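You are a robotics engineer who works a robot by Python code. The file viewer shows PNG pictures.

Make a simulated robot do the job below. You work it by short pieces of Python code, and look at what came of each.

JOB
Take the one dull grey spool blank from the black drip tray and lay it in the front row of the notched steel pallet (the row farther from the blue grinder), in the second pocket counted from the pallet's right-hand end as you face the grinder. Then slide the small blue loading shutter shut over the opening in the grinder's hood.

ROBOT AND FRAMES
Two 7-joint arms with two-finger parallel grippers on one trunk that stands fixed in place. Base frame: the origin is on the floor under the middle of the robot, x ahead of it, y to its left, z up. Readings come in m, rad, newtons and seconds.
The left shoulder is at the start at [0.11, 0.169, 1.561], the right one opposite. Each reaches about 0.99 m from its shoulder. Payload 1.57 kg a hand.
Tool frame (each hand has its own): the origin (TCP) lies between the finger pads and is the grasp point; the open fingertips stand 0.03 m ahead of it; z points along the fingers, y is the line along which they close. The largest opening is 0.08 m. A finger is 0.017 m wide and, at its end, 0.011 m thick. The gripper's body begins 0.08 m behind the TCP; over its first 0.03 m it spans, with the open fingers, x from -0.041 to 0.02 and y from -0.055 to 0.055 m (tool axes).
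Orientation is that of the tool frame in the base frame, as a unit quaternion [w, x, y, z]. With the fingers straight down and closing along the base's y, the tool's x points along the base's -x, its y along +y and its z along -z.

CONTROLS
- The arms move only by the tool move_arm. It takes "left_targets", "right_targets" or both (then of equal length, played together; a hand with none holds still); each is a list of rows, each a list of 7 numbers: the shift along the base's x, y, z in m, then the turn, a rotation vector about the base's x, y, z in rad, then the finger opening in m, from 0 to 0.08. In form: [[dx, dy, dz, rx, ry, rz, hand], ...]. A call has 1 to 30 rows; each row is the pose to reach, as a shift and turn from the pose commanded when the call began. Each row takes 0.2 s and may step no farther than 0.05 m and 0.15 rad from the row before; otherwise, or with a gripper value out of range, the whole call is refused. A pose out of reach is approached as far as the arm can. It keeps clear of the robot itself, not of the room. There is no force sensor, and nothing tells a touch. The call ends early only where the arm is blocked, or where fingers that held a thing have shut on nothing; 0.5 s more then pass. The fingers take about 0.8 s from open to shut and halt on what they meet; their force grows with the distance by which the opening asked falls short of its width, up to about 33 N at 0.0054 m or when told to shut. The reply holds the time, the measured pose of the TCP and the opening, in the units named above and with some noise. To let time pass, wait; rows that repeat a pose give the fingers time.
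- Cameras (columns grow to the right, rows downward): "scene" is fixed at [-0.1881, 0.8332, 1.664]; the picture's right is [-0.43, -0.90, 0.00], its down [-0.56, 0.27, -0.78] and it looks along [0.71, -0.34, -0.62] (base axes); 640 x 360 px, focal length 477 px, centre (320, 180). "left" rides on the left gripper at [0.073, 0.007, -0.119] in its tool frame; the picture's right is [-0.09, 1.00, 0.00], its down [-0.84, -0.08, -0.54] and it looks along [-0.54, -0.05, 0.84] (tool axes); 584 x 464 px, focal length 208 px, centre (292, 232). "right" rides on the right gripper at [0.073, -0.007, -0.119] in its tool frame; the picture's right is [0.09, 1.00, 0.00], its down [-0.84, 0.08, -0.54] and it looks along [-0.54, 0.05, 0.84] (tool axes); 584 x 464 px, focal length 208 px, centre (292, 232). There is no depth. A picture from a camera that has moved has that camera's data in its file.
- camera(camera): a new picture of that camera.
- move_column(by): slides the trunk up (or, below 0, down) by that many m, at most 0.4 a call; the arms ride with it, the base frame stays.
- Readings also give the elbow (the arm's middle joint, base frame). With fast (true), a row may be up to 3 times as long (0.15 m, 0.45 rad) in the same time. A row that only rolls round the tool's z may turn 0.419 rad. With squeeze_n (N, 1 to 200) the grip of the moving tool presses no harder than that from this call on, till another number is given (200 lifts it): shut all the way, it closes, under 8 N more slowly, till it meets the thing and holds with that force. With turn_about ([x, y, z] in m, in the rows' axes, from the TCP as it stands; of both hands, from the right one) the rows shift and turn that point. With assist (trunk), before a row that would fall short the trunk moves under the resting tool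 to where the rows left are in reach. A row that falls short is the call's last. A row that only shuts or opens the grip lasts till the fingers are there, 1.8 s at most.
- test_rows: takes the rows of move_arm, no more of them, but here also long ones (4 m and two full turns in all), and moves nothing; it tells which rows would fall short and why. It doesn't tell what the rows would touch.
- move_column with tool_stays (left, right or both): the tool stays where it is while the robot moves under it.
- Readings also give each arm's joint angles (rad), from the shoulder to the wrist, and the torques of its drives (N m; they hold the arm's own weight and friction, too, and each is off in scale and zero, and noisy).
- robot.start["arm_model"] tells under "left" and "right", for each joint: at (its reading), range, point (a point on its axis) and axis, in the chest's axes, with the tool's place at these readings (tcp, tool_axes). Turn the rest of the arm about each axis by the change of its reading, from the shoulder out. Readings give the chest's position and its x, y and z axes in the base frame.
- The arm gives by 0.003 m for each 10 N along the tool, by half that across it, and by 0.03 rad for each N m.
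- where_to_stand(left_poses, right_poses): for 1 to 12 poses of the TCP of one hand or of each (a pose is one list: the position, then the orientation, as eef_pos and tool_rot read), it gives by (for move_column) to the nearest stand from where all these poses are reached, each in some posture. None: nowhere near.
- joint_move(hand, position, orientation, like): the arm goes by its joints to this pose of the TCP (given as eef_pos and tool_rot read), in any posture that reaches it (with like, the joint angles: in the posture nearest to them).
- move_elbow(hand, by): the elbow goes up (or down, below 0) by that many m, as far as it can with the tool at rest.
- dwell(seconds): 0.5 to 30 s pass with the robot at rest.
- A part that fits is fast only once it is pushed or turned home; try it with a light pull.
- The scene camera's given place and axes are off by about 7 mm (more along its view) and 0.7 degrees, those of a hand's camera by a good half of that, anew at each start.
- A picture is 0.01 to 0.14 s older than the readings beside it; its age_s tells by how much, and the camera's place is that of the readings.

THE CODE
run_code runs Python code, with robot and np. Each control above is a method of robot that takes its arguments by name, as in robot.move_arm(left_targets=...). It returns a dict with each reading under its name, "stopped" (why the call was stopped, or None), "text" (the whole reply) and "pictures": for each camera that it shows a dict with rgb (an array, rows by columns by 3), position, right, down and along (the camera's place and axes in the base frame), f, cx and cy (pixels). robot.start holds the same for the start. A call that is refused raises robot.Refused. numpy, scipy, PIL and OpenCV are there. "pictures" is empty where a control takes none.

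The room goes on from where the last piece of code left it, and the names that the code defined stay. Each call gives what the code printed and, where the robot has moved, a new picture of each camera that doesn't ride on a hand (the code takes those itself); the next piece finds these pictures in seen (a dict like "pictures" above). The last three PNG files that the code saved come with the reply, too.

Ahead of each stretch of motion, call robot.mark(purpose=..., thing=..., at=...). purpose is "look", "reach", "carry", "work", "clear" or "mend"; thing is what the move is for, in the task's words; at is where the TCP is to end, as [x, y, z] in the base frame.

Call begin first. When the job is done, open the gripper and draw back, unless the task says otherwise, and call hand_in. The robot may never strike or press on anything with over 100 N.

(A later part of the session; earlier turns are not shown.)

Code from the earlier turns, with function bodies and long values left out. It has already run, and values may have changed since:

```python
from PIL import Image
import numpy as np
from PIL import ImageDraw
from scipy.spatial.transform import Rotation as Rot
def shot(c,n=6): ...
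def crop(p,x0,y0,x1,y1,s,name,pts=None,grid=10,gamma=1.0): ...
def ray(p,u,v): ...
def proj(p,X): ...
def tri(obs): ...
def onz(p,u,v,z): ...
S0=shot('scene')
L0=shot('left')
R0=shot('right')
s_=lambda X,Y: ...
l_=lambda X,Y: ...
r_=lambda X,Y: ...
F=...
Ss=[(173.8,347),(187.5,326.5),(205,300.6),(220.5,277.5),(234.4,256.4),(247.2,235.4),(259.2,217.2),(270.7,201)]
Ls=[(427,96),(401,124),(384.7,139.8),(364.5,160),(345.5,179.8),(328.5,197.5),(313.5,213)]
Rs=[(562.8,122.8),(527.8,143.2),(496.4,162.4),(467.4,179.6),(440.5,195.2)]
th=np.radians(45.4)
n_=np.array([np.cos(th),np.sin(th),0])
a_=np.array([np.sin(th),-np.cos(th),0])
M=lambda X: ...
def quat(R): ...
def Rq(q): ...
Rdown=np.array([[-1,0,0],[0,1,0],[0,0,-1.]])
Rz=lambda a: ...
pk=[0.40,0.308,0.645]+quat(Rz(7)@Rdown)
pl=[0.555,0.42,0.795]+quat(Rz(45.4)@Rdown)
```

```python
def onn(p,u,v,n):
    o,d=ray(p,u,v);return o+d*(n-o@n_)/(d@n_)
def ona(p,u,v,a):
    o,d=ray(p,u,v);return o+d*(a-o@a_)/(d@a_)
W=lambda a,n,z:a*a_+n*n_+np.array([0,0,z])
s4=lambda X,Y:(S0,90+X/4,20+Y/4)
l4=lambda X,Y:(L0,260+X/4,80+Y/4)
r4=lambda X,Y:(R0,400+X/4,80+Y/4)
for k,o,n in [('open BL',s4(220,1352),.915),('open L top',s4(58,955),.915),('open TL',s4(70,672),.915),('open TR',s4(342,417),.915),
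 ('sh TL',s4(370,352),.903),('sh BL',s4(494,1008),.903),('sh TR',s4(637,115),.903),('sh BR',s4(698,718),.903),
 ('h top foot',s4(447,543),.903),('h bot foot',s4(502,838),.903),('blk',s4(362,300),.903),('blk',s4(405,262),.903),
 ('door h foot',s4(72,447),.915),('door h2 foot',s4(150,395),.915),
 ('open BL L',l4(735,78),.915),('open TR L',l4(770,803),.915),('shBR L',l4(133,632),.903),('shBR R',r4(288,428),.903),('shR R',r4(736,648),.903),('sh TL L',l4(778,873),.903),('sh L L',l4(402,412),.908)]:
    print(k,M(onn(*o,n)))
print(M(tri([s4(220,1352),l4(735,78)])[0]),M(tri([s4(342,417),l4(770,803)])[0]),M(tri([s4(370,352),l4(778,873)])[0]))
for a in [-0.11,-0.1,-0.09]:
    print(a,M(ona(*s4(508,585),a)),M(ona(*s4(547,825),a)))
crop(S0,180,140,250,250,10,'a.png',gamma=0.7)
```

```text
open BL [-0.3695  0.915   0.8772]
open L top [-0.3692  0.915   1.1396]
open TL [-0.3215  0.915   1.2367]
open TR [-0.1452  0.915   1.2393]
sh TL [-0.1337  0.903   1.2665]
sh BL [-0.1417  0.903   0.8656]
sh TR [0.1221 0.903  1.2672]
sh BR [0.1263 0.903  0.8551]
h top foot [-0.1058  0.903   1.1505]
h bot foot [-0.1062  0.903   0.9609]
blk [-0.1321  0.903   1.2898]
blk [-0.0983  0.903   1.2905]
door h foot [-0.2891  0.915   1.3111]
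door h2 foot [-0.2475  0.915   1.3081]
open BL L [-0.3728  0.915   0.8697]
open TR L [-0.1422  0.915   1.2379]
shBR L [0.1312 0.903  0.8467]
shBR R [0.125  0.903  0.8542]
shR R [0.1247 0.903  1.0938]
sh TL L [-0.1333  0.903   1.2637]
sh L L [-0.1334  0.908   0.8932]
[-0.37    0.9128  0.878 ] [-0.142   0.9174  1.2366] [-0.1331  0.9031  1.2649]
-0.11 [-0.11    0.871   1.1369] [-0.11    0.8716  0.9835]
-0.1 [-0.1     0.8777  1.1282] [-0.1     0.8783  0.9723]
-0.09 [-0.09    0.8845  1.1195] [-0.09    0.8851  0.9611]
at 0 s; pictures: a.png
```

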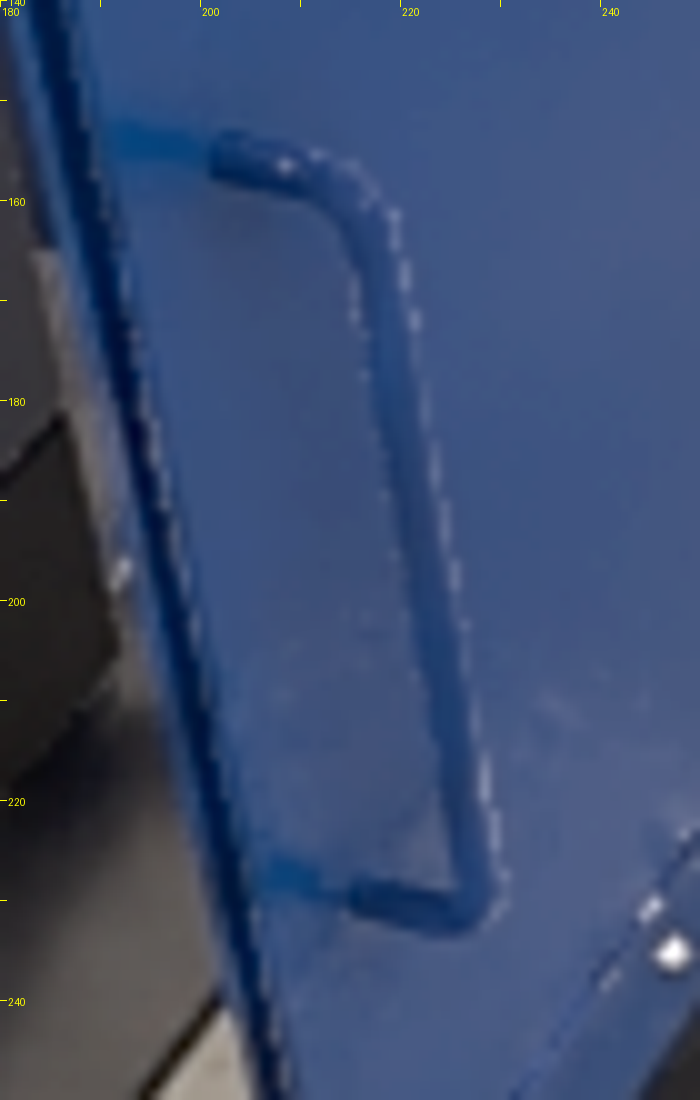

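```python
from scipy.optimize import least_squares
am=robot.start['arm_model']['left']
at=np.array(am['at']);pt=np.array(am['point']);ax=np.array(am['axis']);rg=np.array(am['range'])
chest0=np.array(robot.start['chest position'])
def fk(q):
    R=np.eye(3);t=np.zeros(3);pts=[]
    for i in range(7):
        pts.append(R@pt[i]+t)
        Ri=Rot.from_rotvec(ax[i]*(q[i]-at[i])).as_matrix()
        t=t+R@(pt[i]-Ri@pt[i]);R=R@Ri
    return R@np.array(am['tcp'])+t,R@np.array(am['tool_axes']).T,np.array(pts)
def ik(p,R,dz,q0):
    mid=rg.mean(1);half=(rg[:,1]-rg[:,0])/2
    def f(q):
        pp,RR,_=fk(q)
        return np.r_[(pp+chest0+[0,0,dz]-p)*10,Rot.from_matrix(RR@R.T).as_rotvec()*3,0.02*((q-mid)/half)**3]
    s=least_squares(f,np.clip(q0,rg[:,0]+1e-3,rg[:,1]-1e-3),bounds=(rg[:,0],rg[:,1]))
    return s.x,np.linalg.norm(s.fun[:6])
def Rh(pitch,yaw=45.4): # pitch 90 = down, 0 = horizontal along yaw; camera on the near/lower side
    return Rz(yaw)@Rot.from_euler('y',-(90-pitch),degrees=True).as_matrix()@Rdown
for dz in [-0.2,-0.25,-0.3,-0.35,-0.4]:
    q=at.copy();print('dz',dz)
    for nm,p,R in [('pre',[0.4,0.308,0.8],Rz(7)@Rdown),('pick',[0.4,0.308,0.645],Rz(7)@Rdown),('over',[0.555,0.42,0.87],Rh(90)),('place',[0.555,0.42,0.795],Rh(90)),('preh',W(-.106,.78,1.09),Rh(30)),('h0',W(-.106,.86,1.06),Rh(30)),('h1',W(-.36,.86,1.06),Rh(30))]:
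        q,e=ik(np.array(p),R,dz,q);print('  ',nm,q.round(2),round(e,3),'elbow',(fk(q)[2][3]+chest0+[0,0,dz]).round(2))
for pit in [0,15,30,45]:
    print(pit,robot.where_to_stand(left_poses=[pk,pl,list(W(-.106,.86,1.06))+quat(Rh(pit)),list(W(-.36,.86,1.06))+quat(Rh(pit))])['text'])
```

```text
dz -0.2
   pre [-0.27  0.44  0.63 -0.3   0.54 -0.13 -1.37] 0.209 elbow [0.43 0.34 1.21]
   pick [-1.28 -0.1   0.49 -0.17  2.19 -0.45 -1.02] 0.0 elbow [0.34 0.18 0.99]
   over [-1.38 -0.42  0.63 -0.1   2.84 -0.59  0.18] 0.547 elbow [0.34 0.28 1.13]
   place [-1.32 -0.34  0.63 -0.08  2.65 -0.52  0.11] 0.7 elbow [0.34 0.27 1.1 ]
   preh [-1.1  -0.38  0.63 -0.3   2.86 -0.51 -0.36] 0.335 elbow [0.31 0.33 1.11]
   h0 [-1.09 -0.42  0.63 -0.19  2.86 -0.38 -0.16] 0.534 elbow [0.3  0.34 1.13]
   h1 [-0.78 -0.42  0.63 -0.17  2.86 -0.34 -0.29] 1.625 elbow [0.24 0.39 1.13]
dz -0.25
   pre [-0.3   0.52  0.63 -0.3  -0.08 -0.14 -0.76] 0.161 elbow [0.44 0.33 1.2 ]
   pick [-0.77  0.14  0.63 -0.27  1.62 -0.35 -1.7 ] 0.001 elbow [0.42 0.21 1.02]
   over [-0.    0.57  0.36 -0.14 -0.1  -0.37  0.13] 0.0 elbow [0.47 0.35 1.24]
   place [ 0.03  0.49  0.33 -0.11  0.07 -0.35  0.07] 0.0 elbow [0.48 0.35 1.17]
   preh [ 0.43  0.65  0.63 -0.3   1.61 -0.18 -2.51] 0.98 elbow [0.23 0.5  1.26]
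   h0 [ 0.27  0.65  0.63 -0.19  1.15 -0.13 -1.83] 0.215 elbow [0.28 0.47 1.26]
   h1 [ 0.95  0.57  0.38 -0.06  0.92 -0.31 -1.34] 0.0 elbow [0.16 0.57 1.24]
dz -0.3
   pre [-0.34  0.61  0.63 -0.3  -0.5  -0.19 -0.34] 0.3 elbow [0.43 0.32 1.2 ]
   pick [-0.39  0.32  0.63 -0.3   1.23 -0.2  -1.88] 0.206 elbow [0.44 0.3  1.04]
   over [ 0.99  0.58 -0.4  -0.06  0.13 -0.48  0.57] 0.0 elbow [0.4  0.39 1.2 ]
   place [ 0.91  0.52 -0.35 -0.07 -0.01 -0.43  0.58] 0.0 elbow [0.42 0.39 1.15]
   preh [ 1.91  0.65 -0.63  0.12  0.18 -0.4   0.28] 0.601 elbow [0.2  0.46 1.21]
   h0 [ 1.75  0.62 -0.63  0.05 -0.13 -0.3   0.46] 0.001 elbow [0.24 0.44 1.2 ]
   h1 [ 1.68  0.47 -0.23  0.24  0.34 -0.47 -0.35] 0.0 elbow [0.13 0.57 1.1 ]
dz -0.35
   pre [-0.34  0.65  0.63 -0.3  -0.62 -0.23 -0.23] 0.55 elbow [0.42 0.32 1.16]
   pick [-0.27  0.43  0.63 -0.3   0.6  -0.14 -1.43] 0.218 elbow [0.43 0.34 1.05]
   over [ 1.05  0.62 -0.42 -0.04  0.21 -0.53  0.57] 0.0 elbow [0.39 0.38 1.17]
   place [ 0.96  0.56 -0.38 -0.07  0.08 -0.46  0.57] 0.0 elbow [0.41 0.39 1.13]
   preh [ 1.93  0.65 -0.63  0.2   0.16 -0.5   0.33] 0.453 elbow [0.2  0.46 1.16]
   h0 [ 1.77  0.59 -0.63  0.15 -0.15 -0.41  0.35] 0.001 elbow [0.24 0.45 1.14]
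   h1 [ 1.61  0.51 -0.17  0.24  0.41 -0.5  -0.3 ] 0.0 elbow [0.13 0.58 1.09]
dz -0.4
   pre [-0.15  0.65  0.46 -0.3  -0.45 -0.27 -0.25] 0.924 elbow [0.44 0.34 1.14]
   pick [-0.3   0.52  0.63 -0.3  -0.02 -0.13 -0.82] 0.157 elbow [0.44 0.33 1.05]
   over [ 1.11  0.64 -0.44  0.    0.28 -0.6   0.6 ] 0.0 elbow [0.37 0.38 1.14]
   place [ 1.02  0.6  -0.41 -0.06  0.17 -0.51  0.57] 0.0 elbow [0.4  0.38 1.11]
   preh [ 1.92  0.65 -0.63  0.26  0.12 -0.57  0.37] 0.224 elbow [0.2  0.46 1.11]
   h0 [ 1.42  0.48 -0.5   0.36 -0.4  -0.63 -0.03] 0.0 elbow [0.31 0.46 1.02]
   h1 [ 1.48  0.54 -0.06  0.23  0.49 -0.53 -0.3 ] 0.0 elbow [0.14 0.58 1.07]
0 by: -0.3
15 by: -0.2
30 by: -0.2
45 by: -0.2
at 0 s; pictures: scene
```

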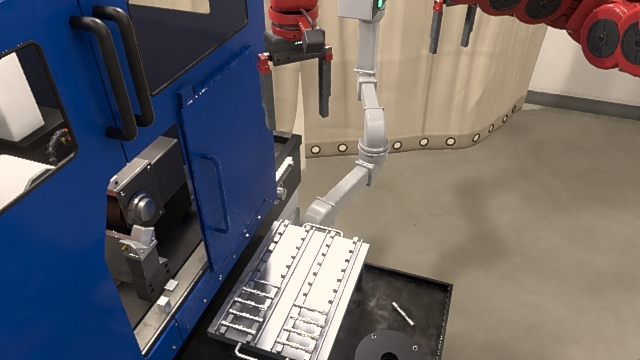

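```python
cur=robot.start
cmd_p=np.array(cur['left_eef_pos']);cmd_R=Rq(cur['left_tool_rot'])
def row(p,R,w,p0=None,R0_=None):
    p0=cmd_p if p0 is None else p0;R0_=cmd_R if R0_ is None else R0_
    return [float(x) for x in np.r_[np.array(p)-p0,Rot.from_matrix(R@R0_.T).as_rotvec(),w]]
for dz in [-0.2,-0.3,-0.4]:
    way=[([0.4,0.308,0.85],Rz(7)@Rdown),([0.4,0.308,0.75],Rz(7)@Rdown),([0.4,0.308,0.645],Rz(7)@Rdown),([0.42,0.32,0.85],Rz(15)@Rdown),([0.555,0.42,0.87],Rh(90)),([0.555,0.42,0.795],Rh(90)),([0.555,0.42,0.87],Rh(90)),(W(-.106,.78,1.09),Rh(30)),(W(-.106,.86,1.06),Rh(30)),(W(-.36,.86,1.06),Rh(30))]
    r=robot.test_rows(left_targets=[row(np.array(p)-[0,0,dz],R,0.04) for p,R in way])
    print(dz,r)
```

```text
-0.2 {'stopped': None, 'text': 'left hand would fall short: row 1, 2, 3, 4, 5, 6, 7, 8, 9, 10 (row 1: joint 2, 3, 6 at its end (1 is at the shoulder); short by 0.361 m and 0.122 rad; another posture of the arm reaches the last pose; with assist the robot looks for a place from which the rows are in reach)', 'left hand would fall short': 'row 1, 2, 3, 4, 5, 6, 7, 8, 9, 10 (row 1: joint 2, 3, 6 at its end (1 is at the shoulder); short by 0.361 m and 0.122 rad; another posture of the arm reaches the last pose; with assist the robot looks for a place from which the rows are in reach)', 'pictures': {}}
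-0.3 {'stopped': None, 'text': 'left hand would fall short: row 1, 2, 3, 4, 5, 6, 7, 8, 9, 10 (row 1: joint 2, 3, 6 at its end (1 is at the shoulder); short by 0.303 m and 0.122 rad; another posture of the arm reaches the last pose; with assist the robot looks for a place from which the rows are in reach)', 'left hand would fall short': 'row 1, 2, 3, 4, 5, 6, 7, 8, 9, 10 (row 1: joint 2, 3, 6 at its end (1 is at the shoulder); short by 0.303 m and 0.122 rad; another posture of the arm reaches the last pose; with assist the robot looks for a place from which the rows are in reach)', 'pictures': {}}
-0.4 {'stopped': None, 'text': 'left hand would fall short: row 1, 2, 3, 4, 5, 6, 7, 8, 9, 10 (row 1: joint 2, 3, 6 at its end (1 is at the shoulder); short by 0.272 m and 0.122 rad; another posture of the arm reaches the last pose; with assist the robot looks for a place from which the rows are in reach)', 'left hand would fall short': 'row 1, 2, 3, 4, 5, 6, 7, 8, 9, 10 (row 1: joint 2, 3, 6 at its end (1 is at the shoulder); short by 0.272 m and 0.122 rad; another posture of the arm reaches the last pose; with assist the robot looks for a place from which the rows are in reach)', 'pictures': {}}
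at 0 s; pictures: scene
```

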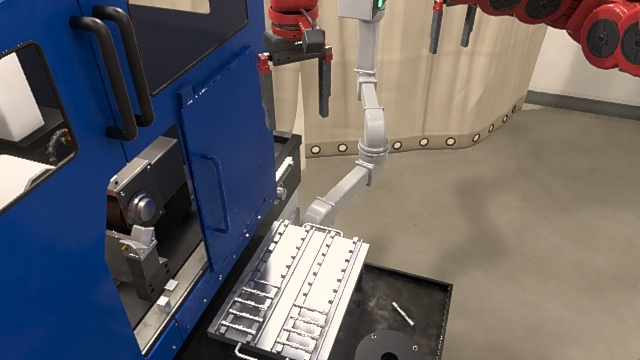

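```python
def rx(a):c,s=np.cos(a),np.sin(a);return np.array([[1,0,0],[0,c,-s],[0,s,c]])
def ry(a):c,s=np.cos(a),np.sin(a);return np.array([[c,0,s],[0,1,0],[-s,0,c]])
def rz(a):c,s=np.cos(a),np.sin(a);return np.array([[c,-s,0],[s,c,0],[0,0,1]])
Cax=np.array(robot.start['chest axes']).T
toB=lambda X:Cax@np.array(X)+chest0
sh=toB(pt[0])
def fk2(q,par,dz=0):
    d1,L,d2,L3,d3,L4,d4,d5,L6,d6,d7=par
    p=sh+[0,0,dz];R=rz(q[0]);pts=[p];dn=np.array([0,0,-1.])
    seq=[(d1,ry(-q[1])),(L,ry(-q[1])),(L,ry(-q[1])),(d2,rx(q[2])),(L3,rx(q[2])),(d3,ry(-q[3])),(L4,ry(-q[3])),(L4,ry(-q[3])),(L4,ry(-q[3])),(d4,rz(q[4])),(d5,ry(-q[5])),(L6,ry(-q[5])),(L6,ry(-q[5])),(d6,rz(q[6])),(d7,Rdown)]
    for d,Rj in seq:
        p=p+R@dn*d;pts.append(p);R=R@Rj
    return p,R,np.array(pts)
def f(par):
    p,R,pts=fk2(at,par)
    return np.r_[(pts[[3,5,9,10,13,14]]-np.array([toB(x) for x in pt[1:]])).ravel(),p-toB(am['tcp']),0.01*(par[[1,3,5,8]]-0.058)]
s=least_squares(f,np.array([.084,.058,.06,.058,.06,.058,.058,.055,.058,.06,.155]))
par=s.x;print(par,abs(s.fun).max());print(fk2(at,par)[1])
mid=rg.mean(1);half=(rg[:,1]-rg[:,0])/2
def ik(p,R,dz,q0):
    def f(q):
        pp,RR,_=fk2(q,par,dz)
        return np.r_[(pp-p)*10,Rot.from_matrix(RR@R.T).as_rotvec()*3,0.02*((q-mid)/half)**3]
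    s=least_squares(f,np.clip(q0,rg[:,0]+1e-3,rg[:,1]-1e-3),bounds=(rg[:,0],rg[:,1]))
    return s.x,np.linalg.norm(s.fun[:6])
rng=np.random.default_rng(0)
for dz in [-0.2,-0.3,-0.4,-0.5]:
    print('dz',dz)
    for nm,p,R in [('pre',[0.4,0.308,0.8],Rz(7)@Rdown),('pick',[0.4,0.308,0.645],Rz(7)@Rdown),('over',[0.555,0.42,0.85],Rh(90)),('place',[0.555,0.42,0.795],Rh(90)),('preh',W(-.106,.81,1.06),Rh(30)),('h0',W(-.106,.86,1.04),Rh(30)),('h1',W(-.36,.86,1.04),Rh(30))]:
        sol=[]
        for t in range(10):
            q,e=ik(np.array(p),R,dz,mid+half*rng.uniform(-.8,.8,7))
            if e<0.01 and all(np.linalg.norm(q-x)>0.2 for x in sol): sol.append(q)
        print('  ',nm,[str(x.round(2)) for x in sol])
```

```text
[0.085  0.0576 0.0574 0.0577 0.057  0.0578 0.0575 0.0545 0.0576 0.06
 0.155 ] 9.802903676042751e-05
[[-1.     -0.0004 -0.0055]
 [-0.0004  1.     -0.0018]
 [ 0.0055 -0.0018 -1.    ]]
dz -0.2
   pre ['[ 0.41  0.05  0.56  0.57 -1.81  0.66 -2.71]', '[ 0.47  0.06 -0.54  0.58 -1.31 -0.67 -1.07]', '[ 0.42  0.06  0.54  0.58  1.31 -0.67  0.42]']
   pick ['[ 0.94 -0.03 -0.48  0.41  2.19  0.51  2.26]', '[ 0.34 -0.    0.14  0.46 -2.86  0.61  3.  ]', '[ 0.84 -0.02 -0.41  0.43 -0.82 -0.54 -0.82]']
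   over ['[-0.04  0.25  0.49  0.29 -2.39  0.68 -2.71]', '[ 1.33  0.64 -0.63 -0.17  0.4  -0.35  0.49]', '[-0.3   0.64  0.63 -0.17 -0.4  -0.35  0.07]', '[-0.02  0.25  0.48  0.29  0.74 -0.68  0.43]', '[ 1.05  0.25 -0.48  0.29 -0.74 -0.68  0.12]']
   place ['[ 1.05  0.24 -0.43  0.26 -0.65 -0.63  0.17]', '[-0.03  0.24  0.44  0.25  0.66 -0.63  0.39]', '[-0.33  0.53  0.58 -0.12 -0.01 -0.36 -0.03]', '[ 1.21  0.24 -0.52  0.21  2.41  0.6  -2.93]']
   preh ['[ 0.83  0.19  0.37  0.52  0.68 -0.49  0.32]', '[ 1.1   0.18 -0.37  0.53 -0.4  -0.54 -0.52]', '[ 1.16  0.18 -0.5   0.52  2.57  0.51  2.5 ]']
   h0 ['[ 1.15  0.21 -0.3   0.45 -0.25 -0.48 -0.36]', '[ 0.73  0.22  0.32  0.44  0.54 -0.45  0.16]', '[ 1.31  0.2  -0.49  0.42  2.66  0.44  2.64]']
   h1 ['[-1.16 -0.36  0.41 -0.2   0.2   0.36  2.51]', '[ 1.13  0.34  0.26  0.25  0.89 -0.4  -0.6 ]', '[ 0.89  0.35  0.42  0.2  -2.08  0.38  2.43]']
dz -0.3
   pre []
   pick ['[ 0.59  0.01 -0.5   0.53 -1.1  -0.63 -0.97]', '[ 0.3   0.01  0.5   0.53  1.1  -0.63  0.32]', '[ 0.28  0.01  0.54  0.53 -1.99  0.62 -2.8 ]', '[ 0.61  0.01 -0.52  0.53  2.01  0.62  2.16]']
   over []
   place []
   preh ['[ 0.82  0.28  0.42  0.52  0.85 -0.56  0.36]']
   h0 ['[ 0.71  0.29  0.37  0.45  0.65 -0.52  0.19]', '[ 1.29  0.28 -0.49  0.43  2.6   0.53  2.73]', '[ 1.18  0.29 -0.36  0.45 -0.39 -0.55 -0.34]']
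   h1 ['[ 0.91  0.42  0.42  0.22 -2.2   0.45  2.54]', '[ 2.16  0.47 -0.51  0.13 -2.86  0.35  2.7 ]', '[ 1.12  0.4   0.27  0.26  0.83 -0.46 -0.5 ]']
dz -0.4
   pre []
   pick ['[ 0.47  0.1   0.6   0.6   1.55 -0.68  0.52]', '[ 0.47  0.1   0.6   0.6  -1.59  0.68 -2.62]', '[ 0.42  0.1  -0.6   0.6  -1.55 -0.68 -1.17]']
   over []
   place []
   preh ['[ 0.73  0.38  0.45  0.48  0.9  -0.63  0.29]', '[ 0.7   0.38  0.48  0.47 -2.21  0.63 -2.85]', '[ 1.22  0.38 -0.47  0.49 -0.63 -0.67 -0.4 ]']
   h0 ['[ 0.64  0.39  0.39  0.42  0.66 -0.59  0.12]', '[ 1.35  0.38 -0.48  0.41  2.67  0.59  2.9 ]']
   h1 ['[ 1.21  0.49  0.19  0.24  0.69 -0.52 -0.45]', '[ 0.96  0.51  0.36  0.2  -2.39  0.51  2.57]']
dz -0.5
   pre []
   pick []
   over []
   place []
   preh ['[ 0.43  0.51  0.51  0.39  0.66 -0.68  0.  ]', '[ 1.55  0.51 -0.52  0.39 -0.29 -0.68 -0.02]']
   h0 ['[ 0.5   0.51  0.38  0.35  0.45 -0.63 -0.07]', '[ 1.42  0.51 -0.39  0.35 -0.15 -0.63  0.01]']
   h1 ['[ 1.41  0.6   0.03  0.16  0.56 -0.51 -0.41]', '[ 1.27  0.61  0.12  0.16 -2.58  0.52  2.67]']
at 0 s; pictures: none, as the robot has not moved
```

```python
from scipy.spatial.transform import Slerp
from scipy.optimize import minimize
def best(p,R,dz,q0):
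    def ce(x):
        pp,RR,_=fk2(x[:7],par,dz);return np.r_[pp-p,Rot.from_matrix(RR@R.T).as_rotvec()]
    def ci(x):
        u=(x[:7]-mid)/half;return np.r_[x[7]-u,x[7]+u]
    s=minimize(lambda x:x[7],np.r_[q0,1],constraints=[dict(type='eq',fun=ce),dict(type='ineq',fun=ci)],method='SLSQP')
    return s.x[:7],(s.x[7] if abs(ce(s.x)).max()<1e-3 else 9)
q0=np.array([0.2,0.15,0.45,0.35,0.9,-0.6,0.3])
for dz in [-0.1,-0.15,-0.2,-0.25]:
  for pit in [90,80,70]:
    out=[]
    for nm,p,R in [('pre',[0.4,0.308,0.78],Rh(pit,7)),('pick',[0.4,0.308,0.645],Rh(pit,7)),('edge',[0.46,0.35,0.83],Rh(pit,25)),('over',[0.555,0.42,0.84],Rh(pit)),('place',[0.555,0.42,0.795],Rh(pit))]:
        q,m=best(np.array(p),R,dz,q0);out.append(f'{nm} {m:.2f}')
    print(dz,pit,out)
for dz in [-0.15,-0.2]:
  for pit in [90,80]:
    way=[([0.46,0.53,0.95],Rh(pit-10,7)),([0.45,0.40,0.86],Rh(pit-5,7)),([0.4,0.308,0.76],Rh(pit,7)),([0.4,0.308,0.645],Rh(pit,7)),([0.41,0.315,0.77],Rh(pit,12)),([0.46,0.35,0.83],Rh(pit,25)),([0.555,0.42,0.84],Rh(pit)),([0.555,0.42,0.795],Rh(pit)),([0.555,0.42,0.84],Rh(pit)),(W(-.106,.80,1.06),Rh(30)),(W(-.106,.86,1.04),Rh(30)),(W(-.36,.86,1.04),Rh(30))]
    r=robot.test_rows(left_targets=[row(np.array(p)-[0,0,dz],R,0.04) for p,R in way])
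    print(dz,pit,r['text'])
```

```text
-0.1 90 ['pre 0.80', 'pick 0.58', 'edge 0.86', 'over 0.77', 'place 0.63']
-0.1 80 ['pre 0.74', 'pick 0.50', 'edge 0.80', 'over 0.76', 'place 0.68']
-0.1 70 ['pre 0.75', 'pick 0.41', 'edge 0.74', 'over 0.72', 'place 0.65']
-0.15 90 ['pre 0.87', 'pick 0.67', 'edge 0.92', 'over 0.86', 'place 0.78']
-0.15 80 ['pre 0.82', 'pick 0.60', 'edge 0.87', 'over 0.84', 'place 0.77']
-0.15 70 ['pre 0.87', 'pick 0.51', 'edge 0.83', 'over 0.80', 'place 0.73']
-0.2 90 ['pre 0.93', 'pick 0.75', 'edge 0.98', 'over 0.94', 'place 0.87']
-0.2 80 ['pre 0.92', 'pick 0.68', 'edge 0.92', 'over 0.91', 'place 0.85']
-0.2 70 ['pre 1.00', 'pick 0.65', 'edge 0.91', 'over 0.87', 'place 0.81']
-0.25 90 ['pre 0.98', 'pick 0.83', 'edge 1.03', 'over 1.00', 'place 0.94']
-0.25 80 ['pre 1.01', 'pick 0.76', 'edge 0.97', 'over 0.97', 'place 0.91']
-0.25 70 ['pre 1.10', 'pick 0.78', 'edge 0.98', 'over 0.93', 'place 0.87']
-0.15 90 left hand would fall short: row 1, 2, 3, 4, 5, 6, 7, 8, 9, 10, 11, 12 (row 1: joint 2, 3, 6 at its end (1 is at the shoulder); short by 0.199 m and 0.227 rad; another posture of the arm reaches the last pose; with assist the robot looks for a place from which the rows are in reach)
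-0.15 80 left hand would fall short: row 1, 2, 3, 4, 5, 6, 7, 8, 9, 10, 11, 12 (row 1: joint 2, 3, 6 at its end (1 is at the shoulder); short by 0.201 m and 0.367 rad; another posture of the arm reaches the last pose; with assist the robot looks for a place from which the rows are in reach)
-0.2 90 left hand would fall short: row 1, 2, 3, 4, 5, 6, 7, 8, 9, 10, 11, 12 (row 1: joint 2, 3, 6 at its end (1 is at the shoulder); short by 0.152 m and 0.209 rad; another posture of the arm reaches the last pose; with assist the robot looks for a place from which the rows are in reach)
-0.2 80 left hand would fall short: row 1, 2, 3, 4, 5, 6, 7, 8, 9, 10, 11, 12 (row 1: joint 2, 3, 6 at its end (1 is at the shoulder); short by 0.154 m and 0.367 rad; another posture of the arm reaches the last pose; with assist the robot looks for a place from which the rows are in reach)
at 0 s; pictures: scene
```

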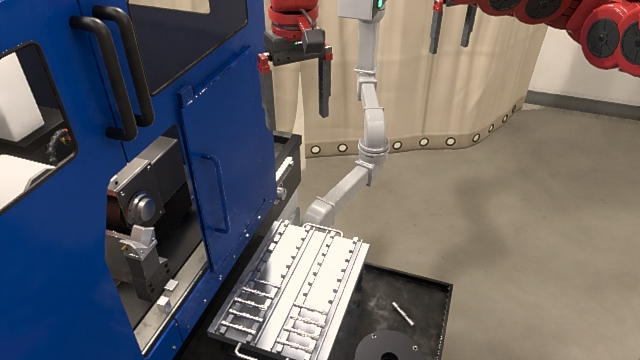

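```python
rad=cmd_p-sh;rad[2]=0;rad/=np.linalg.norm(rad);tan=np.array([rad[1],-rad[0],0])
for nm,d,rv in [('0',[0,0,0],[0,0,0]),('down',[0,0,-.04],[0,0,0]),('out',rad*.03,[0,0,0]),('outdown',rad*.03+[0,0,-.03],[0,0,0]),('outdown2',rad*.05+[0,0,-.15],[0,0,0]),('tan',tan*.04,[0,0,0]),('pitch',rad*0.03,tan*.1),('pitch2',rad*0.1+[0,0,-.1],tan*.3),('pitch3',rad*0.1+[0,0,-.3],tan*.3),('pitch4',rad*0.1+[0,0,-.3],tan*.15)]:
    r=robot.test_rows(left_targets=[[float(x) for x in np.r_[d,rv,0.08]]]);print(nm,r['text'])
for z in [1.29,1.25,1.2,1.15,1.1,1.05,1.0,0.95,0.9]:
    out=[]
    for rr in [0.45,0.51,0.55,0.6]:
        o=[]
        for pit in [90,80,70]:
            R=Rot.from_rotvec(tan*np.radians(90-pit)).as_matrix()@Rdown
            p=sh+rad*rr;p[2]=z
            o.append(f'{min(best(p,R,0,at)[1],best(p,R,0,q0)[1]):.2f}')
        out.append(f'r{rr} '+'/'.join(o))
    print(z,out)
```

```text
0 every row is in reach
down left hand would fall short: row 1 (row 1: joint 2, 3, 6 at its end (1 is at the shoulder); short by 0.036 m and 0.0 rad; no clear posture reaches the last pose from here; it does with the tool turned by [-0.262, 0.0, 0.0] rad about the base axes; with assist the robot looks for a place from which the rows are in reach)
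out every row is in reach
outdown every row is in reach
outdown2 every row is in reach
tan every row is in reach
pitch every row is in reach
pitch2 every row is in reach
pitch3 left hand would fall short: row 1 (row 1: joint 2, 3, 6 at its end (1 is at the shoulder); short by 0.31 m and 0.297 rad; another posture of the arm reaches the last pose; with assist the robot looks for a place from which the rows are in reach)
pitch4 left hand would fall short: row 1 (row 1: joint 2, 3, 6 at its end (1 is at the shoulder); short by 0.305 m and 0.14 rad; another posture of the arm reaches the last pose; with assist the robot looks for a place from which the rows are in reach)
1.29 ['r0.45 1.27/1.20/1.10', 'r0.51 1.02/1.19/1.12', 'r0.55 0.99/1.04/1.10', 'r0.6 0.97/0.93/0.99']
1.25 ['r0.45 1.23/1.15/1.06', 'r0.51 1.08/1.14/1.07', 'r0.55 0.94/1.07/1.06', 'r0.6 0.92/0.88/0.98']
1.2 ['r0.45 1.17/1.09/1.01', 'r0.51 1.11/1.09/1.01', 'r0.55 0.91/1.05/1.00', 'r0.6 0.87/0.86/0.95']
1.15 ['r0.45 1.11/1.04/0.97', 'r0.51 1.07/1.03/0.96', 'r0.55 0.91/1.00/0.95', 'r0.6 0.82/0.85/0.90']
1.1 ['r0.45 1.05/0.99/0.93', 'r0.51 1.01/0.97/0.91', 'r0.55 0.87/0.94/0.89', 'r0.6 0.77/0.81/0.84']
1.05 ['r0.45 0.99/0.93/0.88', 'r0.51 0.95/0.91/0.85', 'r0.55 0.79/0.88/0.83', 'r0.6 0.71/0.74/0.77']
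1.0 ['r0.45 0.93/0.88/0.82', 'r0.51 0.87/0.85/0.79', 'r0.55 0.68/0.80/0.76', 'r0.6 9.00/0.63/0.69']
0.95 ['r0.45 0.86/0.81/0.75', 'r0.51 0.74/0.77/0.72', 'r0.55 0.60/0.72/0.68', 'r0.6 9.00/0.55/0.60']
0.9 ['r0.45 0.79/0.74/0.67', 'r0.51 0.59/0.69/0.64', 'r0.55 9.00/0.59/0.59', 'r0.6 9.00/9.00/0.47']
at 0 s; pictures: scene
```

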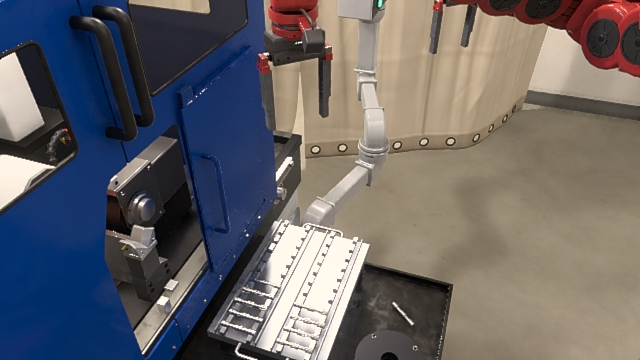

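```python
for dz in [-0.05,-0.1]:
  for pit in [90,80]:
    way=[([0.50,0.57,1.22+dz],Rh(90,5)),([0.57,0.49,1.02+dz],Rh(90,15)),([0.555,0.42,0.88],Rh(pit,20)),([0.47,0.35,0.84],Rh(pit,12)),([0.4,0.308,0.75],Rh(pit,7)),([0.4,0.308,0.645],Rh(pit,7)),([0.41,0.315,0.77],Rh(pit,12)),([0.46,0.35,0.83],Rh(pit,25)),([0.555,0.42,0.84],Rh(pit)),([0.555,0.42,0.795],Rh(pit)),([0.555,0.42,0.84],Rh(pit)),(W(-.106,.80,1.06),Rh(30)),(W(-.106,.86,1.04),Rh(30)),(W(-.36,.86,1.04),Rh(30))]
    r=robot.test_rows(left_targets=[row(np.array(p)-[0,0,dz],R,0.04) for p,R in way])
    print(dz,pit,r['text'])
```

```text
-0.05 90 left hand would fall short: row 4, 5, 7, 8 (row 4: joint 3, 4 at its end (1 is at the shoulder); short by 0.006 m and 0.0 rad; another posture of the arm reaches the last pose; with assist the robot looks for a place from which the rows are in reach)
-0.05 80 left hand would fall short: row 4, 5, 6, 7, 8, 9, 12, 13, 14 (row 4: joint 3, 4 at its end (1 is at the shoulder); short by 0.065 m and 0.087 rad; another posture of the arm reaches the last pose; with assist the robot looks for a place from which the rows are in reach)
-0.1 90 left hand would fall short: row 4, 5, 6, 7, 8, 9, 12, 13, 14 (row 4: joint 2, 3, 4 at its end (1 is at the shoulder); short by 0.05 m and 0.07 rad; another posture of the arm reaches the last pose; with assist the robot looks for a place from which the rows are in reach)
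-0.1 80 left hand would fall short: row 4, 5, 6, 7, 8, 9, 12, 13, 14 (row 4: joint 2, 3, 4 at its end (1 is at the shoulder); short by 0.109 m and 0.122 rad; another posture of the arm reaches the last pose; with assist the robot looks for a place from which the rows are in reach)
at 0 s; pictures: scene
```

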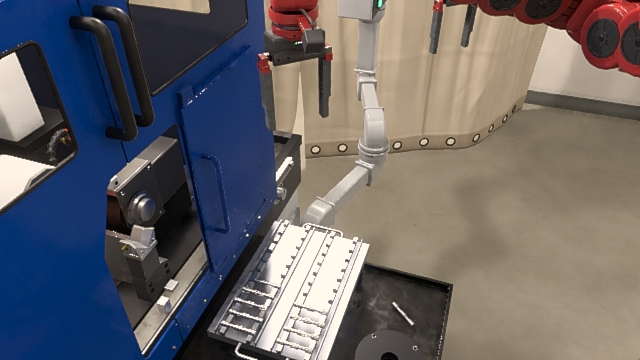

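```python
for dz in [0,-0.02,-0.035]:
  for pit in [90]:
    way=[([0.50,0.57,1.22+dz],Rh(90,5)),([0.57,0.49,1.02+dz],Rh(90,15)),([0.555,0.42,0.88],Rh(pit,20)),([0.47,0.35,0.84],Rh(pit,12)),([0.4,0.308,0.72],Rh(pit,7)),([0.4,0.308,0.645],Rh(pit,7)),([0.42,0.315,0.75],Rh(pit,12)),([0.47,0.35,0.83],Rh(pit,25)),([0.555,0.42,0.84],Rh(pit)),([0.555,0.42,0.795],Rh(pit)),([0.555,0.42,0.84],Rh(pit)),(W(-.106,.80,1.06),Rh(30)),(W(-.106,.86,1.04),Rh(30)),(W(-.36,.86,1.04),Rh(30))]
    r=robot.test_rows(left_targets=[row(np.array(p)-[0,0,dz],R,0.04) for p,R in way])
    print(dz,pit,r['text'])
for dz in [0,-0.035,-0.06,-0.1]:
    print(dz)
    for nm,p,R in [('pick',[0.4,0.308,0.645],Rh(90,7)),('edge',[0.47,0.35,0.83],Rh(90,25)),('place',[0.555,0.42,0.795],Rh(90)),('h0',W(-.106,.86,1.08),Rh(20)),('h1',W(-.36,.86,1.08),Rh(20))]:
        for qq in [np.array([-0.3,0.4,0.5,-0.2,0,-0.2,0]),q0]:
            q,m=best(np.array(p),R,dz,qq);print('  ',nm,q.round(2),round(m,2))
```

```text
0 90 left hand would fall short: row 6, 10 (row 6: the arm is stretched; short by 0.014 m and 0.0 rad; another posture of the arm reaches the last pose; with assist the robot looks for a place from which the rows are in reach)
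-0.02 90 left hand would fall short: row 10 (row 10: the arm can't take that pose from this posture; short by 0.017 m and 0.0 rad; another posture of the arm reaches the last pose; with assist the robot looks for a place from which the rows are in reach)
-0.035 90 every row is in reach
0
   pick [ 0.41  0.2   0.02 -0.01  0.14 -0.16 -0.46] 9
   pick [ 0.41  0.19  0.    0.   -0.   -0.19 -0.33] 9
   edge [-0.41  0.41  0.52 -0.21  0.52 -0.2  -0.6 ] 0.82
   edge [-0.22  0.07  0.44  0.26  0.87 -0.48  0.25] 0.7
   place [ 0.5   0.33 -0.    0.01 -0.   -0.33  0.33] 9
   place [ 0.49  0.34 -0.    0.01 -0.05 -0.34  0.26] 9
   h0 [ 0.21  0.58  0.64 -0.31 -0.82  0.28  0.18] 1.02
   h0 [ 0.69  0.13  0.22  0.34  0.39 -0.18  0.02] 0.34
   h1 [ 1.74  0.48 -0.18 -0.16 -1.06  0.2   0.69] 0.71
   h1 [ 1.22  0.31  0.15  0.11  1.42 -0.23 -1.43] 0.5
-0.035
   pick [-0.32  0.17  0.27 -0.03  0.84 -0.22 -0.57] 0.43
   pick [-0.23  0.12  0.25  0.07  0.67 -0.27 -0.33] 0.4
   edge [-0.37  0.49  0.58 -0.26  0.21 -0.17 -0.53] 0.92
   edge [-0.16  0.06  0.48  0.31  0.93 -0.52  0.33] 0.76
   place [ 0.51  0.34 -0.    0.01 -0.   -0.35  0.27] 9
   place [ 0.51  0.34  0.    0.01  0.01 -0.35  0.28] 9
   h0 [-1.4  -0.06  0.61 -0.28 -0.24  0.21  2.12] 0.97
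   h0 [ 0.68  0.13  0.26  0.37  0.4  -0.22  0.1 ] 0.41
   h1 [ 1.08  0.53  0.28 -0.21  1.86 -0.27 -2.38] 0.82
   h1 [ 1.15  0.29  0.21  0.16  1.34 -0.25 -1.21] 0.47
-0.06
   pick [-0.64  0.19  0.38 -0.11  1.19 -0.22 -0.81] 0.6
   pick [-0.32  0.05  0.31  0.17  0.74 -0.33 -0.13] 0.49
   edge [-0.32  0.55  0.62 -0.29 -0.16 -0.14 -0.35] 0.99
   edge [-0.11  0.06  0.5   0.34  0.98 -0.54  0.37] 0.8
   place [ 0.17  0.38  0.2  -0.04  0.2  -0.34  0.14] 0.49
   place [ 0.17  0.38  0.2  -0.04  0.2  -0.34  0.14] 0.49
   h0 [ 0.37  0.7   0.74 -0.38 -0.93  0.24 -0.23] 1.17
   h0 [ 0.68  0.13  0.28  0.39  0.42 -0.25  0.14] 0.45
   h1 [ 0.79  0.5   0.46 -0.14  1.66 -0.29 -2.07] 0.74
   h1 [ 1.11  0.29  0.25  0.18  1.29 -0.26 -1.08] 0.45
-0.1
   pick [ 0.45  0.41 -0.   -0.31  0.15  0.   -0.47] 1.02
   pick [-0.29 -0.    0.36  0.26  0.8  -0.39  0.04] 0.58
   edge [-0.21  0.64  0.69 -0.35 -0.95 -0.14  0.17] 1.1
   edge [-0.03  0.06  0.54  0.38  1.07 -0.58  0.43] 0.85
   place [-0.07  0.42  0.36 -0.08  0.25 -0.34  0.03] 0.57
   place [-0.15  0.32  0.4   0.04  0.44 -0.43  0.12] 0.63
   h0 [-0.42  0.57  0.94 -0.13  1.64 -0.19 -2.07] 1.5
   h0 [ 0.68  0.15  0.32  0.41  0.46 -0.29  0.19] 0.51
   h1 [ 1.7   0.63 -0.21 -0.3   2.35 -0.25 -2.56] 1.01
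   h1 [ 1.09  0.29  0.28  0.21  1.22 -0.29 -0.91] 0.44
at 0 s; pictures: scene
```

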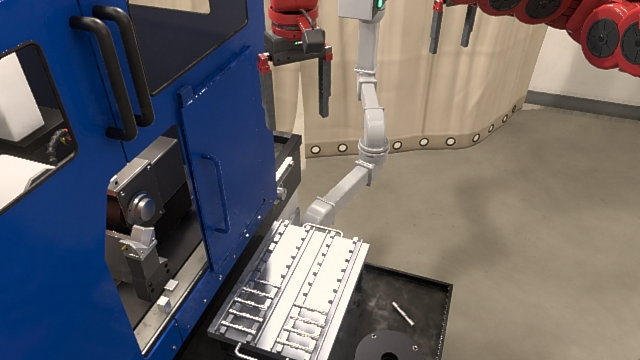

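```python
dz=-0.09
for tgt,yaw in [([0.54,0.42,0.89],15),([0.50,0.39,0.87],10),([0.41,0.315,0.78],7)]:
    q1,m=best(np.array(tgt),Rh(90,yaw),dz,q0);print(tgt,q1.round(2),m)
    for t in np.linspace(0,1,11):
        p,R,pts=fk2(at+(q1-at)*t,par,dz)
        print('  ',round(t,1),p,M(p),R[:,2].round(2),'maxn',(pts@n_).max().round(3))
for via in [[0.60,0.45,0.88],[0.59,0.45,0.86],[0.58,0.44,0.86],[0.62,0.48,0.92]]:
    pit=90
    way=[([0.50,0.57,1.22+dz],Rh(90,5)),([0.58,0.50,1.05+dz],Rh(90,15)),(via,Rh(pit,20)),([0.47,0.35,0.84],Rh(pit,12)),([0.4,0.308,0.72],Rh(pit,7)),([0.4,0.308,0.645],Rh(pit,7)),([0.42,0.315,0.75],Rh(pit,12)),([0.47,0.35,0.83],Rh(pit,25)),([0.555,0.42,0.84],Rh(pit)),([0.555,0.42,0.795],Rh(pit)),([0.555,0.42,0.84],Rh(pit)),(W(-.106,.80,1.06),Rh(30)),(W(-.106,.86,1.04),Rh(30)),(W(-.36,.86,1.04),Rh(30))]
    r=robot.test_rows(left_targets=[row(np.array(p)-[0,0,dz],R,0.04) for p,R in way])
    print(via,r['text'])
```

```text
[0.54, 0.42, 0.89] [-0.2   0.21  0.54  0.22  0.83 -0.59 -0.16] 0.8668229162727356
   0.0 [0.418  0.5741 1.2056] [-0.1055  0.7023  1.2056] [-0.01 -0.   -1.  ] maxn 0.703
   0.1 [0.4444 0.5782 1.1908] [-0.0896  0.7237  1.1908] [-0.    0.06 -1.  ] maxn 0.724
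   0.2 [0.4708 0.5783 1.1725] [-0.0708  0.7423  1.1725] [ 0.    0.11 -0.99] maxn 0.742
   0.3 [0.4962 0.5739 1.1503] [-0.0497  0.757   1.1503] [ 0.01  0.15 -0.99] maxn 0.757
   0.4 [0.5194 0.5648 1.1236] [-0.0267  0.7669  1.1236] [ 0.02  0.17 -0.98] maxn 0.767
   0.5 [0.5392 0.5509 1.0924] [-0.0029  0.7708  1.0924] [ 0.03  0.18 -0.98] maxn 0.771
   0.6 [0.554  0.5323 1.057 ] [0.0207 0.768  1.057 ] [ 0.04  0.17 -0.98] maxn 0.768
   0.7 [0.5626 0.5093 1.0179] [0.043  0.7577 1.0179] [ 0.05  0.15 -0.99] maxn 0.758
   0.8 [0.5637 0.4825 0.9762] [0.0626 0.7394 0.9762] [ 0.04  0.11 -0.99] maxn 0.739
   0.9 [0.5563 0.4525 0.933 ] [0.0784 0.7128 0.933 ] [ 0.03  0.06 -1.  ] maxn 0.713
   1.0 [0.54 0.42 0.89] [0.0896 0.6782 0.89  ] [-0.  0. -1.] maxn 0.678
[0.5, 0.39, 0.87] [-0.08  0.12  0.55  0.32  1.03 -0.6  -0.01] 0.8783478368113008
   0.0 [0.418  0.5741 1.2056] [-0.1055  0.7023  1.2056] [-0.01 -0.   -1.  ] maxn 0.703
   0.1 [0.4405 0.5882 1.196 ] [-0.0994  0.7281  1.196 ] [ 0.    0.09 -1.  ] maxn 0.728
   0.2 [0.465  0.597  1.1833] [-0.0881  0.7516  1.1833] [ 0.02  0.17 -0.98] maxn 0.752
   0.3 [0.4905 0.5991 1.1656] [-0.0714  0.7709  1.1656] [ 0.03  0.24 -0.97] maxn 0.771
   0.4 [0.5152 0.5934 1.1415] [-0.0498  0.7843  1.1415] [ 0.05  0.28 -0.96] maxn 0.784
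   0.5 [0.5369 0.5792 1.1098] [-0.0244  0.7894  1.1098] [ 0.08  0.3  -0.95] maxn 0.789
   0.6 [0.5525 0.5565 1.0704] [0.0026 0.7842 1.0704] [ 0.09  0.29 -0.95] maxn 0.784
   0.7 [0.559  0.5254 1.0241] [0.0291 0.7666 1.0241] [ 0.1   0.25 -0.96] maxn 0.767
   0.8 [0.5537 0.4866 0.973 ] [0.0526 0.7352 0.973 ] [ 0.09  0.19 -0.98] maxn 0.735
   0.9 [0.5343 0.441  0.9203] [0.0708 0.6892 0.9203] [ 0.06  0.11 -0.99] maxn 0.689
   1.0 [0.5  0.39 0.87] [0.0822 0.6288 0.87  ] [-0.  0. -1.] maxn 0.629
[0.41, 0.315, 0.78] [ 0.02 -0.01  0.49  0.43  0.99 -0.54  0.23] 0.7866275027644669
   0.0 [0.418  0.5741 1.2056] [-0.1055  0.7023  1.2056] [-0.01 -0.   -1.  ] maxn 0.703
   0.1 [0.4362 0.6023 1.2011] [-0.1123  0.7351  1.2011] [-0.02  0.15 -0.99] maxn 0.735
   0.2 [0.4603 0.6213 1.1928] [-0.1085  0.7656  1.1928] [-0.02  0.29 -0.96] maxn 0.766
   0.3 [0.4889 0.6288 1.1759] [-0.0934  0.7911  1.1759] [-0.    0.4  -0.92] maxn 0.791
   0.4 [0.5185 0.6232 1.1465] [-0.0684  0.8078  1.1465] [ 0.03  0.47 -0.88] maxn 0.808
   0.5 [0.5435 0.6035 1.1023] [-0.0368  0.8114  1.1023] [ 0.07  0.5  -0.86] maxn 0.811
   0.6 [0.5575 0.5697 1.044 ] [-0.0031  0.7971  1.044 ] [ 0.11  0.48 -0.87] maxn 0.797
   0.7 [0.5543 0.5224 0.9751] [0.0278 0.7612 0.9751] [ 0.13  0.42 -0.9 ] maxn 0.761
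   0.8 [0.5292 0.4628 0.9023] [0.0519 0.7011 0.9023] [ 0.13  0.31 -0.94] maxn 0.701
   0.9 [0.4806 0.3928 0.8342] [0.0663 0.6171 0.8342] [ 0.08  0.17 -0.98] maxn 0.617
   1.0 [0.41  0.315 0.78 ] [0.0708 0.5122 0.78  ] [ 0. -0. -1.] maxn 0.512
[0.6, 0.45, 0.88] left hand would fall short: row 4, 5, 7, 8, 12, 13, 14 (row 4: joint 3, 4 at its end (1 is at the shoulder); short by 0.04 m and 0.035 rad; another posture of the arm reaches the last pose; with assist the robot looks for a place from which the rows are in reach)
[0.59, 0.45, 0.86] left hand would fall short: row 4, 5, 7, 8, 12, 13, 14 (row 4: joint 3, 4 at its end (1 is at the shoulder); short by 0.035 m and 0.035 rad; another posture of the arm reaches the last pose; with assist the robot looks for a place from which the rows are in reach)
[0.58, 0.44, 0.86] left hand would fall short: row 4, 5, 7, 8, 12, 13, 14 (row 4: joint 3, 4 at its end (1 is at the shoulder); short by 0.038 m and 0.035 rad; another posture of the arm reaches the last pose; with assist the robot looks for a place from which the rows are in reach)
[0.62, 0.48, 0.92] every row is in reach
at 0 s; pictures: scene
```

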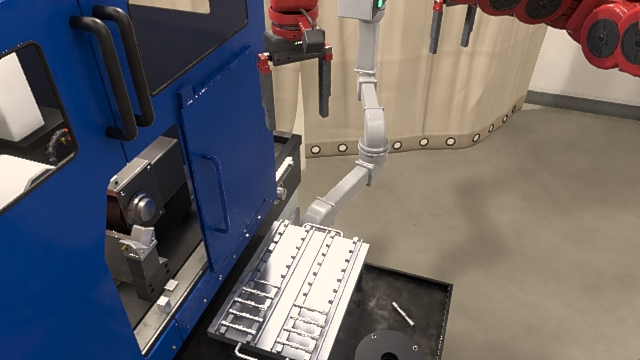

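```python
robot.mark(purpose='reach',thing='dull grey spool blank',at=[0.40,0.308,0.65])
r=robot.move_column(by=-0.09);print(r['text'])
tgt=np.array([0.545,0.415,0.875]);Rt=Rh(90,15)
q1,m=best(tgt,Rt,-0.09,q0);print(q1,m)
r=robot.joint_move(hand='left',position=list(tgt),orientation=quat(Rt),like=[float(x) for x in q1]);print(r['text'])
cmd_p=tgt.copy();cmd_R=Rt.copy()
L1=shot('left');S1=shot('scene')
crop(L1,0,0,584,464,2,'a.png',grid=20)
crop(L1,170,60,430,260,5,'b.png')
```

```text
clock: 1.8
left_eef_pos: [0.4215, 0.5749, 1.2032]
left_tool_rot: [-0.004, -0.001, 1.0, -0.002]
left_width: 0.0797
left_joint angles: [-0.124, 0.654, 0.635, 0.103, -0.431, -0.689, -1.335]
left_joint torques: [-0.02, 8.66, -4.86, 3.11, -0.01, 0.1, 0.08]
left_elbow: [0.3773, 0.3888, 1.4256]
right_eef_pos: [0.6486, 0.091, 1.1494]
right_tool_rot: [-0.001, 0.0, 1.0, 0.0]
right_width: 0.0801
right_joint angles: [0.031, 0.607, -0.318, 0.023, 0.155, -0.621, 0.634]
right_joint torques: [-0.51, 13.58, 1.96, 3.33, 0.02, -0.14, -0.15]
right_elbow: [0.4883, -0.0289, 1.3999]
trunk travel left (down, up): [-0.785, 0.105]
chest position: [0.0039, 0.0012, 1.3855]
chest axes: [[1.0, 0.0, -0.0028], [0.0, 1.0, -0.0013], [0.0028, 0.0013, 1.0]]
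[-0.2269  0.214   0.5275  0.196   0.7809 -0.5715 -0.1831] 0.8395666474695856
clock: 5.3
left_eef_pos: [0.5472, 0.4154, 0.8729]
left_tool_rot: [-0.002, -0.13, 0.992, 0.002]
left_width: 0.0797
left_joint angles: [-0.244, 0.211, 0.539, 0.195, 0.799, -0.572, -0.18]
left_joint torques: [0.46, 12.49, 6.81, 2.58, -0.18, 0.12, -0.02]
left_elbow: [0.3678, 0.3323, 1.1477]
right_eef_pos: [0.6491, 0.091, 1.1487]
right_tool_rot: [-0.001, 0.0, 1.0, 0.0]
right_width: 0.0801
right_joint angles: [0.026, 0.609, -0.314, 0.021, 0.155, -0.62, 0.632]
right_joint torques: [0.02, 13.48, 2.34, 3.47, 0.1, -0.14, -0.07]
right_elbow: [0.4851, -0.0231, 1.4013]
trunk travel left (down, up): [-0.785, 0.105]
chest position: [0.0042, 0.0009, 1.3853]
chest axes: [[1.0, 0.0, -0.0031], [0.0, 1.0, -0.0011], [0.0031, 0.0011, 1.0]]
at 5 s; pictures: scene, a.png, b.png
```

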